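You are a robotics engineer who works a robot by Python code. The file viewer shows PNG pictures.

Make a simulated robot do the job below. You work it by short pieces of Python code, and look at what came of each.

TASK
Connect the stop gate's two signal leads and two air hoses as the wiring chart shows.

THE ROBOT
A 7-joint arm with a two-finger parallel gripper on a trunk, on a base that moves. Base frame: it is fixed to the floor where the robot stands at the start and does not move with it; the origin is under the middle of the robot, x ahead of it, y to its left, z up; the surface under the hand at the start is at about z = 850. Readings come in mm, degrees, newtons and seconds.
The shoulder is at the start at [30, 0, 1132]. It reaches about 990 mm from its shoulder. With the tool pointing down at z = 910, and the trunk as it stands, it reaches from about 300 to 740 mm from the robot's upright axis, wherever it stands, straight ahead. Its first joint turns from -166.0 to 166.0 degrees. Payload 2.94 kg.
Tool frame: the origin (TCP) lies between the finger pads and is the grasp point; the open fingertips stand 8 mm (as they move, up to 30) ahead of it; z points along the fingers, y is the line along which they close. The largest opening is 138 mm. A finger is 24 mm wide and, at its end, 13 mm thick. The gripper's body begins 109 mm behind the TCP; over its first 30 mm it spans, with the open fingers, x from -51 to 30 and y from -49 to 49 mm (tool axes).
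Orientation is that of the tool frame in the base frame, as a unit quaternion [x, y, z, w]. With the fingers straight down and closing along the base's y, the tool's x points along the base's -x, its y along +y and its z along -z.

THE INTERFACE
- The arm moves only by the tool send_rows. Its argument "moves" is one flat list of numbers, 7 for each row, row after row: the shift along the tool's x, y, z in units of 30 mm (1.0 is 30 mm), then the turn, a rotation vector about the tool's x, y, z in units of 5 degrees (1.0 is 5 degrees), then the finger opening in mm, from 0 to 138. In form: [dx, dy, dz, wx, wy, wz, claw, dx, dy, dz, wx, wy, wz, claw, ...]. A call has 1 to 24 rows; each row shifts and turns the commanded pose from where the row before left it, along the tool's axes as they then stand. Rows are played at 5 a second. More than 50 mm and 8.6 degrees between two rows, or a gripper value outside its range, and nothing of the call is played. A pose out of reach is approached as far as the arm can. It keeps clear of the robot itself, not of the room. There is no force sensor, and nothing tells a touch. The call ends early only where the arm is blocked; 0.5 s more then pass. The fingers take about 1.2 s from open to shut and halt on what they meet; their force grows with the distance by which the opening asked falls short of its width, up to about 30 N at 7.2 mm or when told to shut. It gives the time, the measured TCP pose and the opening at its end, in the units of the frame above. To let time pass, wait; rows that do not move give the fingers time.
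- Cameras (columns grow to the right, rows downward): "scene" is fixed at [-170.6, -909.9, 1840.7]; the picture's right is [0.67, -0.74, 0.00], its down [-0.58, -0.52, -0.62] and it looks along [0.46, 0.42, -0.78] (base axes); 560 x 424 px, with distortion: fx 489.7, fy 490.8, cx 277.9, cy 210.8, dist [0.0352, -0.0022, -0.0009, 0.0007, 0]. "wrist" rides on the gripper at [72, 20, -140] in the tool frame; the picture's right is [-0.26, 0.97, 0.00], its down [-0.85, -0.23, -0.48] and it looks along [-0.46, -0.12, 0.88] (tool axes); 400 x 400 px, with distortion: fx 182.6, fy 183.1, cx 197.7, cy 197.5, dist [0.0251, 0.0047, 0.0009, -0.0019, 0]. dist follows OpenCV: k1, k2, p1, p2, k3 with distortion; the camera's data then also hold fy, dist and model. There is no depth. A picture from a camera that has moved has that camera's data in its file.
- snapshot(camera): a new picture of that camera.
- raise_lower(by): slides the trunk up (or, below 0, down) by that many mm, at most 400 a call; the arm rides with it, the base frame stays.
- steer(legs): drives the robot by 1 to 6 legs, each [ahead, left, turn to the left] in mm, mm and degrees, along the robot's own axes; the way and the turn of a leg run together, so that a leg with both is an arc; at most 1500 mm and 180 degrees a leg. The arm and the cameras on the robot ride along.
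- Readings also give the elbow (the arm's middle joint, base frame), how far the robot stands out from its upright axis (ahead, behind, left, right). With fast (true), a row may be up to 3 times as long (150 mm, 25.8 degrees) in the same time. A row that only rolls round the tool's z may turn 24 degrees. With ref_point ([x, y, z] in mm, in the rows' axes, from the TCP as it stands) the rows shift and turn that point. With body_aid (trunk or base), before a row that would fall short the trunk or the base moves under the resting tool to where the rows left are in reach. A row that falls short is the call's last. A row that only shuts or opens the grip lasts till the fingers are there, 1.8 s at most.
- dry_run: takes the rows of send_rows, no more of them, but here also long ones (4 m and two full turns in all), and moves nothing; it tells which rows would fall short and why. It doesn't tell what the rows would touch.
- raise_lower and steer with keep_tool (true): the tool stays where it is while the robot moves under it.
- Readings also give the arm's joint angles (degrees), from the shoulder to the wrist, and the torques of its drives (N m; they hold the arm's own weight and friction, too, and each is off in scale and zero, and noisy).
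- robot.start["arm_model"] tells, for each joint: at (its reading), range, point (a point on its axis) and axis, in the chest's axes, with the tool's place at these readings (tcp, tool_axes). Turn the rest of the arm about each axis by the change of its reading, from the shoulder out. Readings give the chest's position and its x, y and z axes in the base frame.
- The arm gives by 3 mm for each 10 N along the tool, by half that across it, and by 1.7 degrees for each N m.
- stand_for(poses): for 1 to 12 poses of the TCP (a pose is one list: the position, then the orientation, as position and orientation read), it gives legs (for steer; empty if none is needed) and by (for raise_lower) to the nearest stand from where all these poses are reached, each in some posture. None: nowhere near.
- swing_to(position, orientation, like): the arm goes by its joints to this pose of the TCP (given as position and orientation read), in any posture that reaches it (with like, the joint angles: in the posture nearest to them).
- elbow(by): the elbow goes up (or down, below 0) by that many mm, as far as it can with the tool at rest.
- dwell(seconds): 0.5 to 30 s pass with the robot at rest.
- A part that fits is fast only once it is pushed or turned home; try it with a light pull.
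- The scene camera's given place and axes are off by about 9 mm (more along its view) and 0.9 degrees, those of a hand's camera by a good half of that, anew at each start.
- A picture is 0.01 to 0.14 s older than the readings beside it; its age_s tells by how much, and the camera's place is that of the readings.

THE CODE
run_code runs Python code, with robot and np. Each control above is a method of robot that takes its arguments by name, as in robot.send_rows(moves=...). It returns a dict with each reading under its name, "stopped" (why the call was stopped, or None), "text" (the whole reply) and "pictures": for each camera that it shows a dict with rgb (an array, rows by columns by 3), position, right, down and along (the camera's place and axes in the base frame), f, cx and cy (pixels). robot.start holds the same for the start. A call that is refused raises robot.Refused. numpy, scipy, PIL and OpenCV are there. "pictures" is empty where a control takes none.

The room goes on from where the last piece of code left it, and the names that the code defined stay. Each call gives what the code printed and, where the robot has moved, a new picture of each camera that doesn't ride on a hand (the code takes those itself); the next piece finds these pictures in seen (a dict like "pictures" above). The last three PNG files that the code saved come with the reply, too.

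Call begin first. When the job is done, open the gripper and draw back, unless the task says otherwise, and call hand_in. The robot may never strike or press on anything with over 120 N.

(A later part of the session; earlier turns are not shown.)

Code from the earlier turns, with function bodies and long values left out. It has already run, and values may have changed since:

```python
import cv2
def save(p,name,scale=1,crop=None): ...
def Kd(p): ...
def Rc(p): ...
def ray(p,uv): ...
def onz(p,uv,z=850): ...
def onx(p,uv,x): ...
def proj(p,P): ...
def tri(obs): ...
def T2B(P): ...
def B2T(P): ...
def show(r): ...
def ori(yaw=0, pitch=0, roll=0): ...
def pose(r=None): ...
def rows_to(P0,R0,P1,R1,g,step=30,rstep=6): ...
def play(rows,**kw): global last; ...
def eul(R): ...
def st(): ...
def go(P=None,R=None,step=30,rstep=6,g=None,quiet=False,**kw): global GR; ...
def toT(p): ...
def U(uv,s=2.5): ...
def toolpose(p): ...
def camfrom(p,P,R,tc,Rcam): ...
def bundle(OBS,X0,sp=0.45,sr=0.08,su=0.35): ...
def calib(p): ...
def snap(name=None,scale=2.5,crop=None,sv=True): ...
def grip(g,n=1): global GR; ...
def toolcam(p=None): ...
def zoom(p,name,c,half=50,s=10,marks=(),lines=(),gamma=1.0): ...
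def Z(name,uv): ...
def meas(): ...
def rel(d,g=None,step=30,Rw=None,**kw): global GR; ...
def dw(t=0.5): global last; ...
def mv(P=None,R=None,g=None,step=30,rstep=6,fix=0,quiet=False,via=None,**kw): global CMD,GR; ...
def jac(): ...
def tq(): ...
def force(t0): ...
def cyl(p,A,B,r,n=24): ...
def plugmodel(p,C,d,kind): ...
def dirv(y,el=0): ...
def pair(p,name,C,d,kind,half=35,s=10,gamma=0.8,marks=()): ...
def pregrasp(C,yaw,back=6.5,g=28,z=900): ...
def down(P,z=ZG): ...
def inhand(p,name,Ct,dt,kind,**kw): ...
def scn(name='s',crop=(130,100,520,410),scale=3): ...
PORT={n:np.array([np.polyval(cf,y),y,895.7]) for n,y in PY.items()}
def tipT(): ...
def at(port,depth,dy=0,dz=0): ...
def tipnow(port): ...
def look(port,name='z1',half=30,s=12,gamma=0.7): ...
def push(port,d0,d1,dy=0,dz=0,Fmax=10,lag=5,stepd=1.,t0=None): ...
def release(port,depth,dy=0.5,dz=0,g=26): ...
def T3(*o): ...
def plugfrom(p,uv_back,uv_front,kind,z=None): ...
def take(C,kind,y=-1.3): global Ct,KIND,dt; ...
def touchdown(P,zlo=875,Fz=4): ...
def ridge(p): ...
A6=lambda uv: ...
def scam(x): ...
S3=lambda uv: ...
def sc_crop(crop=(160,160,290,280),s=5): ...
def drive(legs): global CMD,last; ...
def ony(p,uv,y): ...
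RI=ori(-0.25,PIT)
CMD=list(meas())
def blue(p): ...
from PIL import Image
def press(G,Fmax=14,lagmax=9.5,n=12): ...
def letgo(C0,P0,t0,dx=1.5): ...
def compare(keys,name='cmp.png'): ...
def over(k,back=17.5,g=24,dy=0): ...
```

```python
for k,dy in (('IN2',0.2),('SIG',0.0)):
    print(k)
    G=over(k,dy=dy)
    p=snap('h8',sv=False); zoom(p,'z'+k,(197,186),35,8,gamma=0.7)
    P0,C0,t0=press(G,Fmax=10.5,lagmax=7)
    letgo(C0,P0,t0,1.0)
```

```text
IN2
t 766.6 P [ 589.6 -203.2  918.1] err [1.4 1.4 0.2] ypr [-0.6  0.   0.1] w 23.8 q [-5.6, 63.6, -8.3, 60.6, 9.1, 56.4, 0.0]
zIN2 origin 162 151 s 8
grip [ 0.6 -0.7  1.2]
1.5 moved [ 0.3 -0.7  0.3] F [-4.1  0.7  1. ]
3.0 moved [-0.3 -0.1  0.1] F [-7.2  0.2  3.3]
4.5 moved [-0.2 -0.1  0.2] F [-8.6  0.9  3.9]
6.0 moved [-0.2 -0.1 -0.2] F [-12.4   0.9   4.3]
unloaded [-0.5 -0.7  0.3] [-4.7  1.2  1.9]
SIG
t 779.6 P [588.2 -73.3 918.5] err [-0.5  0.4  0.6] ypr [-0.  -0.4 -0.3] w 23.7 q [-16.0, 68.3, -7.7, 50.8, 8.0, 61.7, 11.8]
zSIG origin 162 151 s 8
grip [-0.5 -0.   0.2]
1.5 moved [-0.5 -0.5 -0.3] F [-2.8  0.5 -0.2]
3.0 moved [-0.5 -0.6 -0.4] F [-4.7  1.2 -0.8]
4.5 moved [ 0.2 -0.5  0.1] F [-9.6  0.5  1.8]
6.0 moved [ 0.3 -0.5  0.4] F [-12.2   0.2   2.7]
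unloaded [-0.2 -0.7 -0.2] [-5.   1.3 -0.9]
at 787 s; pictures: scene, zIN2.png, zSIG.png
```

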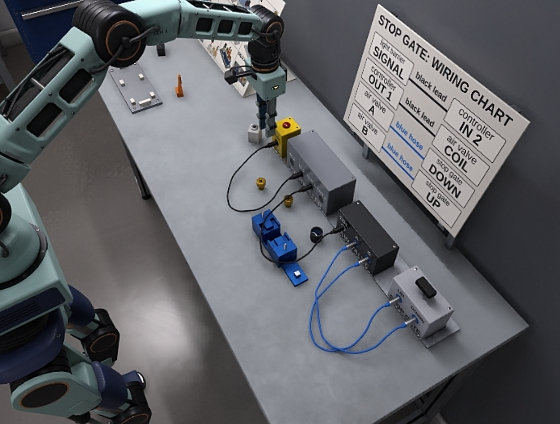

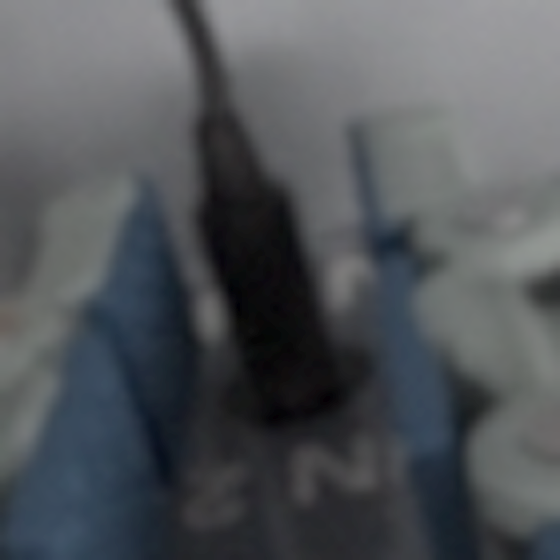

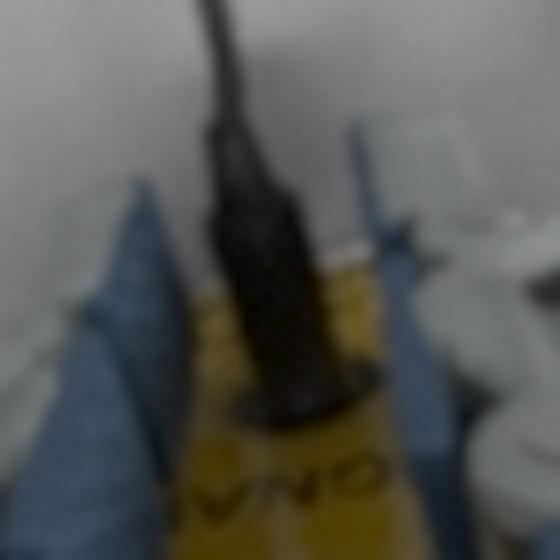

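```python
mv(np.array([530,-90,1040.]),RI,step=25)
mv(np.array([430,-330,1070.]),RI,g=100,step=30)
p=snap('f1')
mv(np.array([360,-60,1120.]),RI,g=100,step=30)
dw(5)
a=robot.start['pictures']['scene']['rgb']; b=robot.snapshot(camera='scene')['pictures']['scene']['rgb']
def cr(im,c,s): return cv2.resize(np.ascontiguousarray(im[c[1]:c[3],c[0]:c[2]]),None,fx=s,fy=s,interpolation=cv2.INTER_CUBIC)
Image.fromarray(cr(b,(200,0,560,400),3.5)).save('fin.png')
Image.fromarray(np.hstack([cr(a,(70,0,480,400),2.0),cr(b,(70,0,480,400),2.0)])).save('both.png')
```

```text
t 788.0 P [ 532.8  -89.3 1040. ] err [2.8 0.7 0. ] ypr [-0.3 -0.1 -0.1] w 23.7 q [-18.6, 47.3, -10.3, 71.4, 8.4, 62.2, 10.4]
t 790.3 P [ 431.1 -329.6 1069.5] err [ 1.1  0.4 -0.5] ypr [-0.4  0.1  0. ] w 100.0 q [2.1, 28.1, -12.7, 100.4, 7.6, 52.3, -15.3]
t 792.8 P [ 361.7  -62.6 1120.3] err [ 1.7 -2.6  0.3] ypr [-0.3  0.  -0.2] w 100.0 q [-26.5, 18.5, -5.7, 105.0, 1.9, 56.7, 22.8]
at 798 s; pictures: scene, f1.png, fin.png, both.png
```

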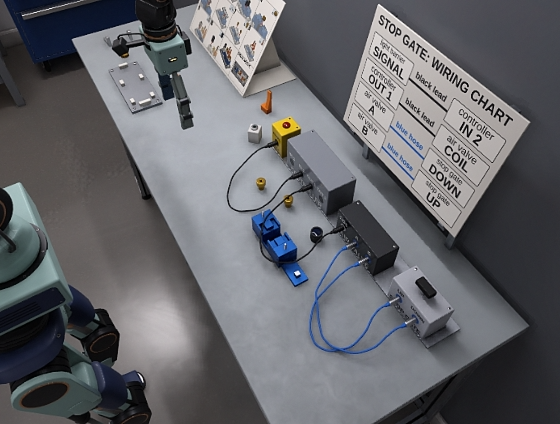

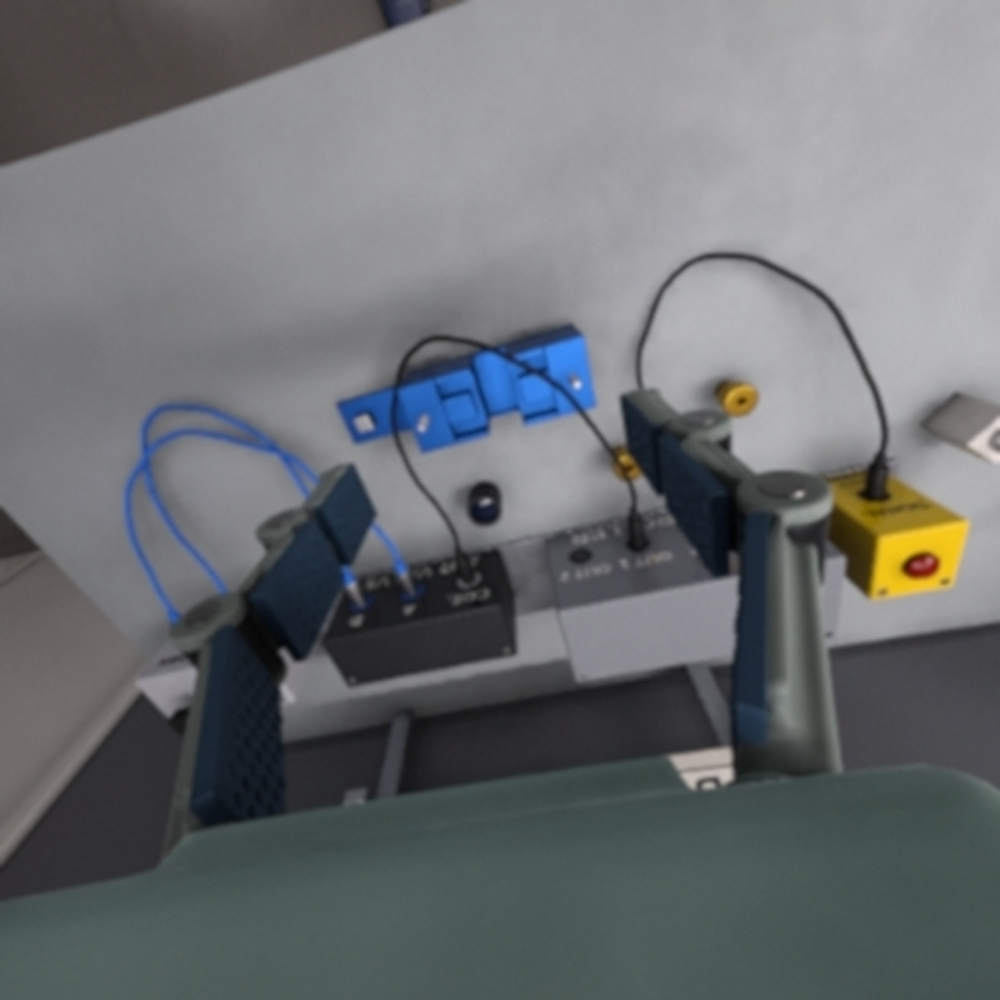

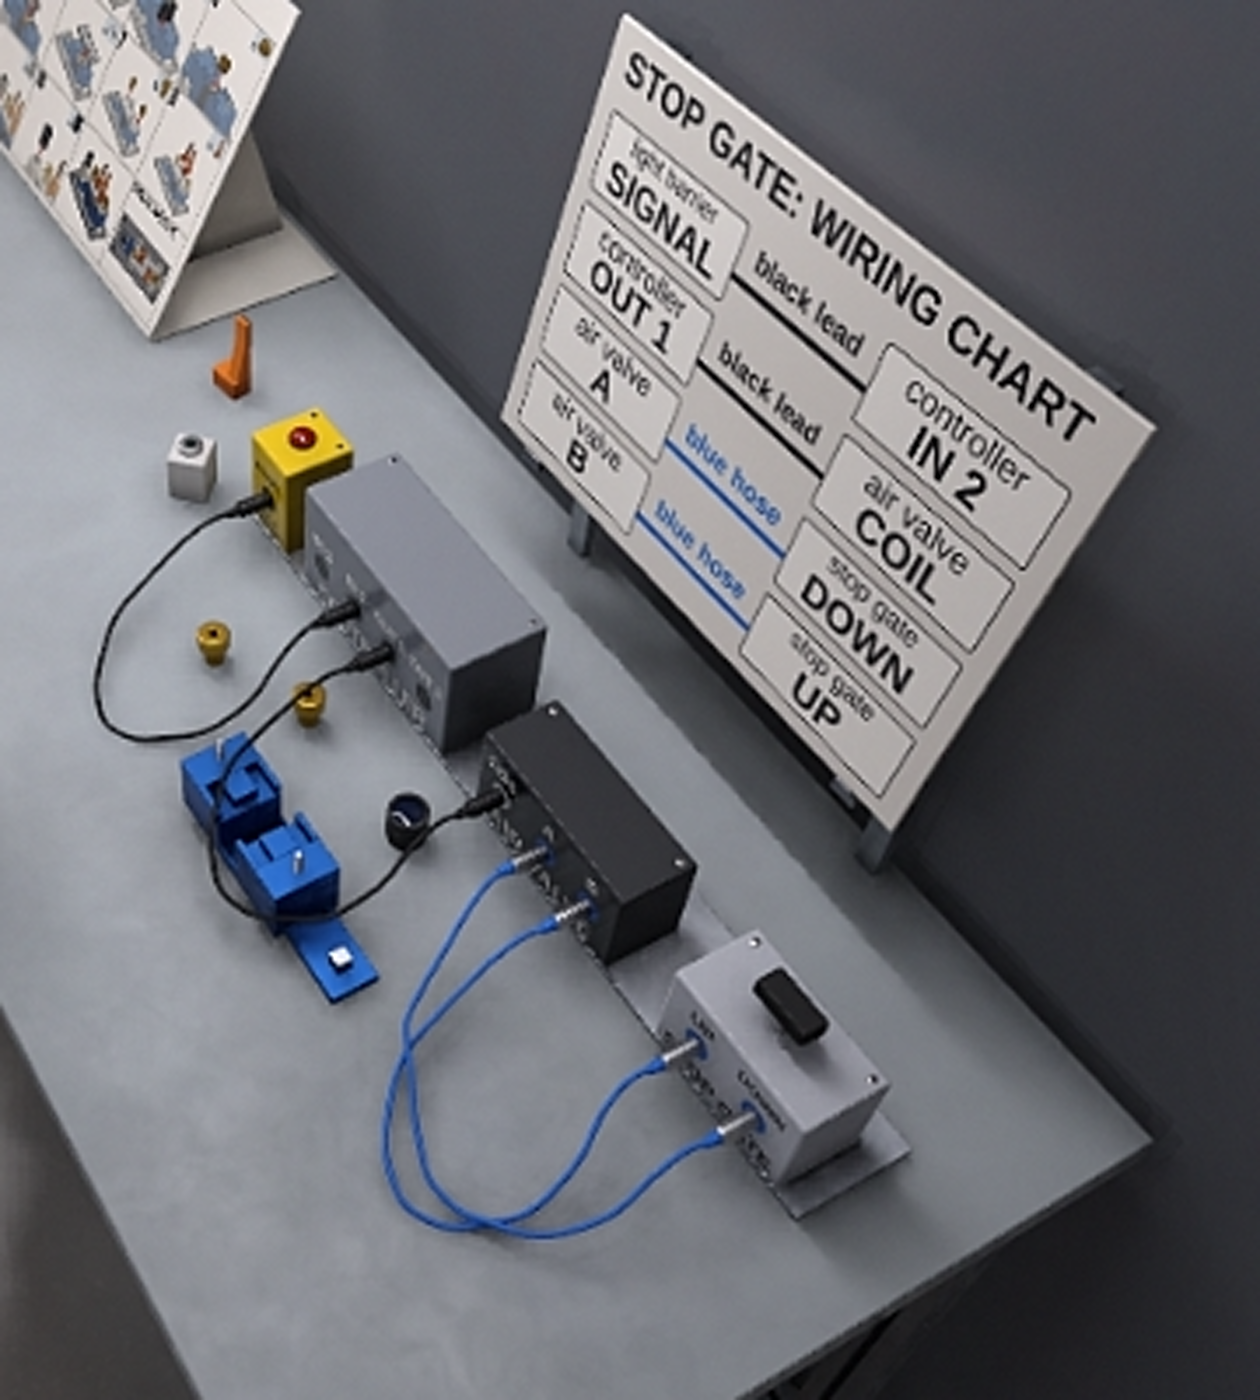

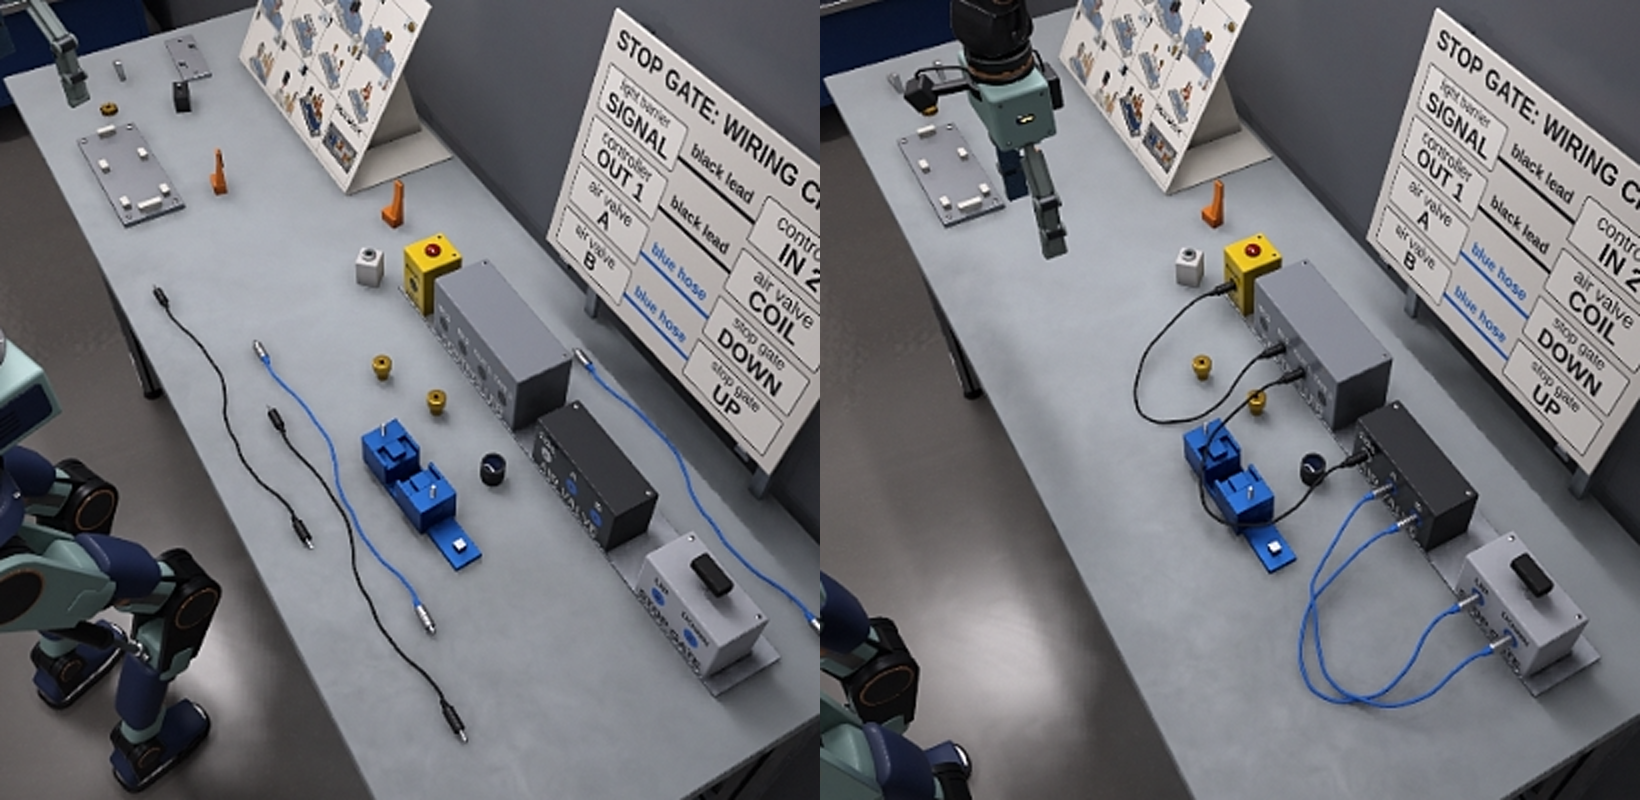

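Request:
hand_in()

```text
Handed in.
```

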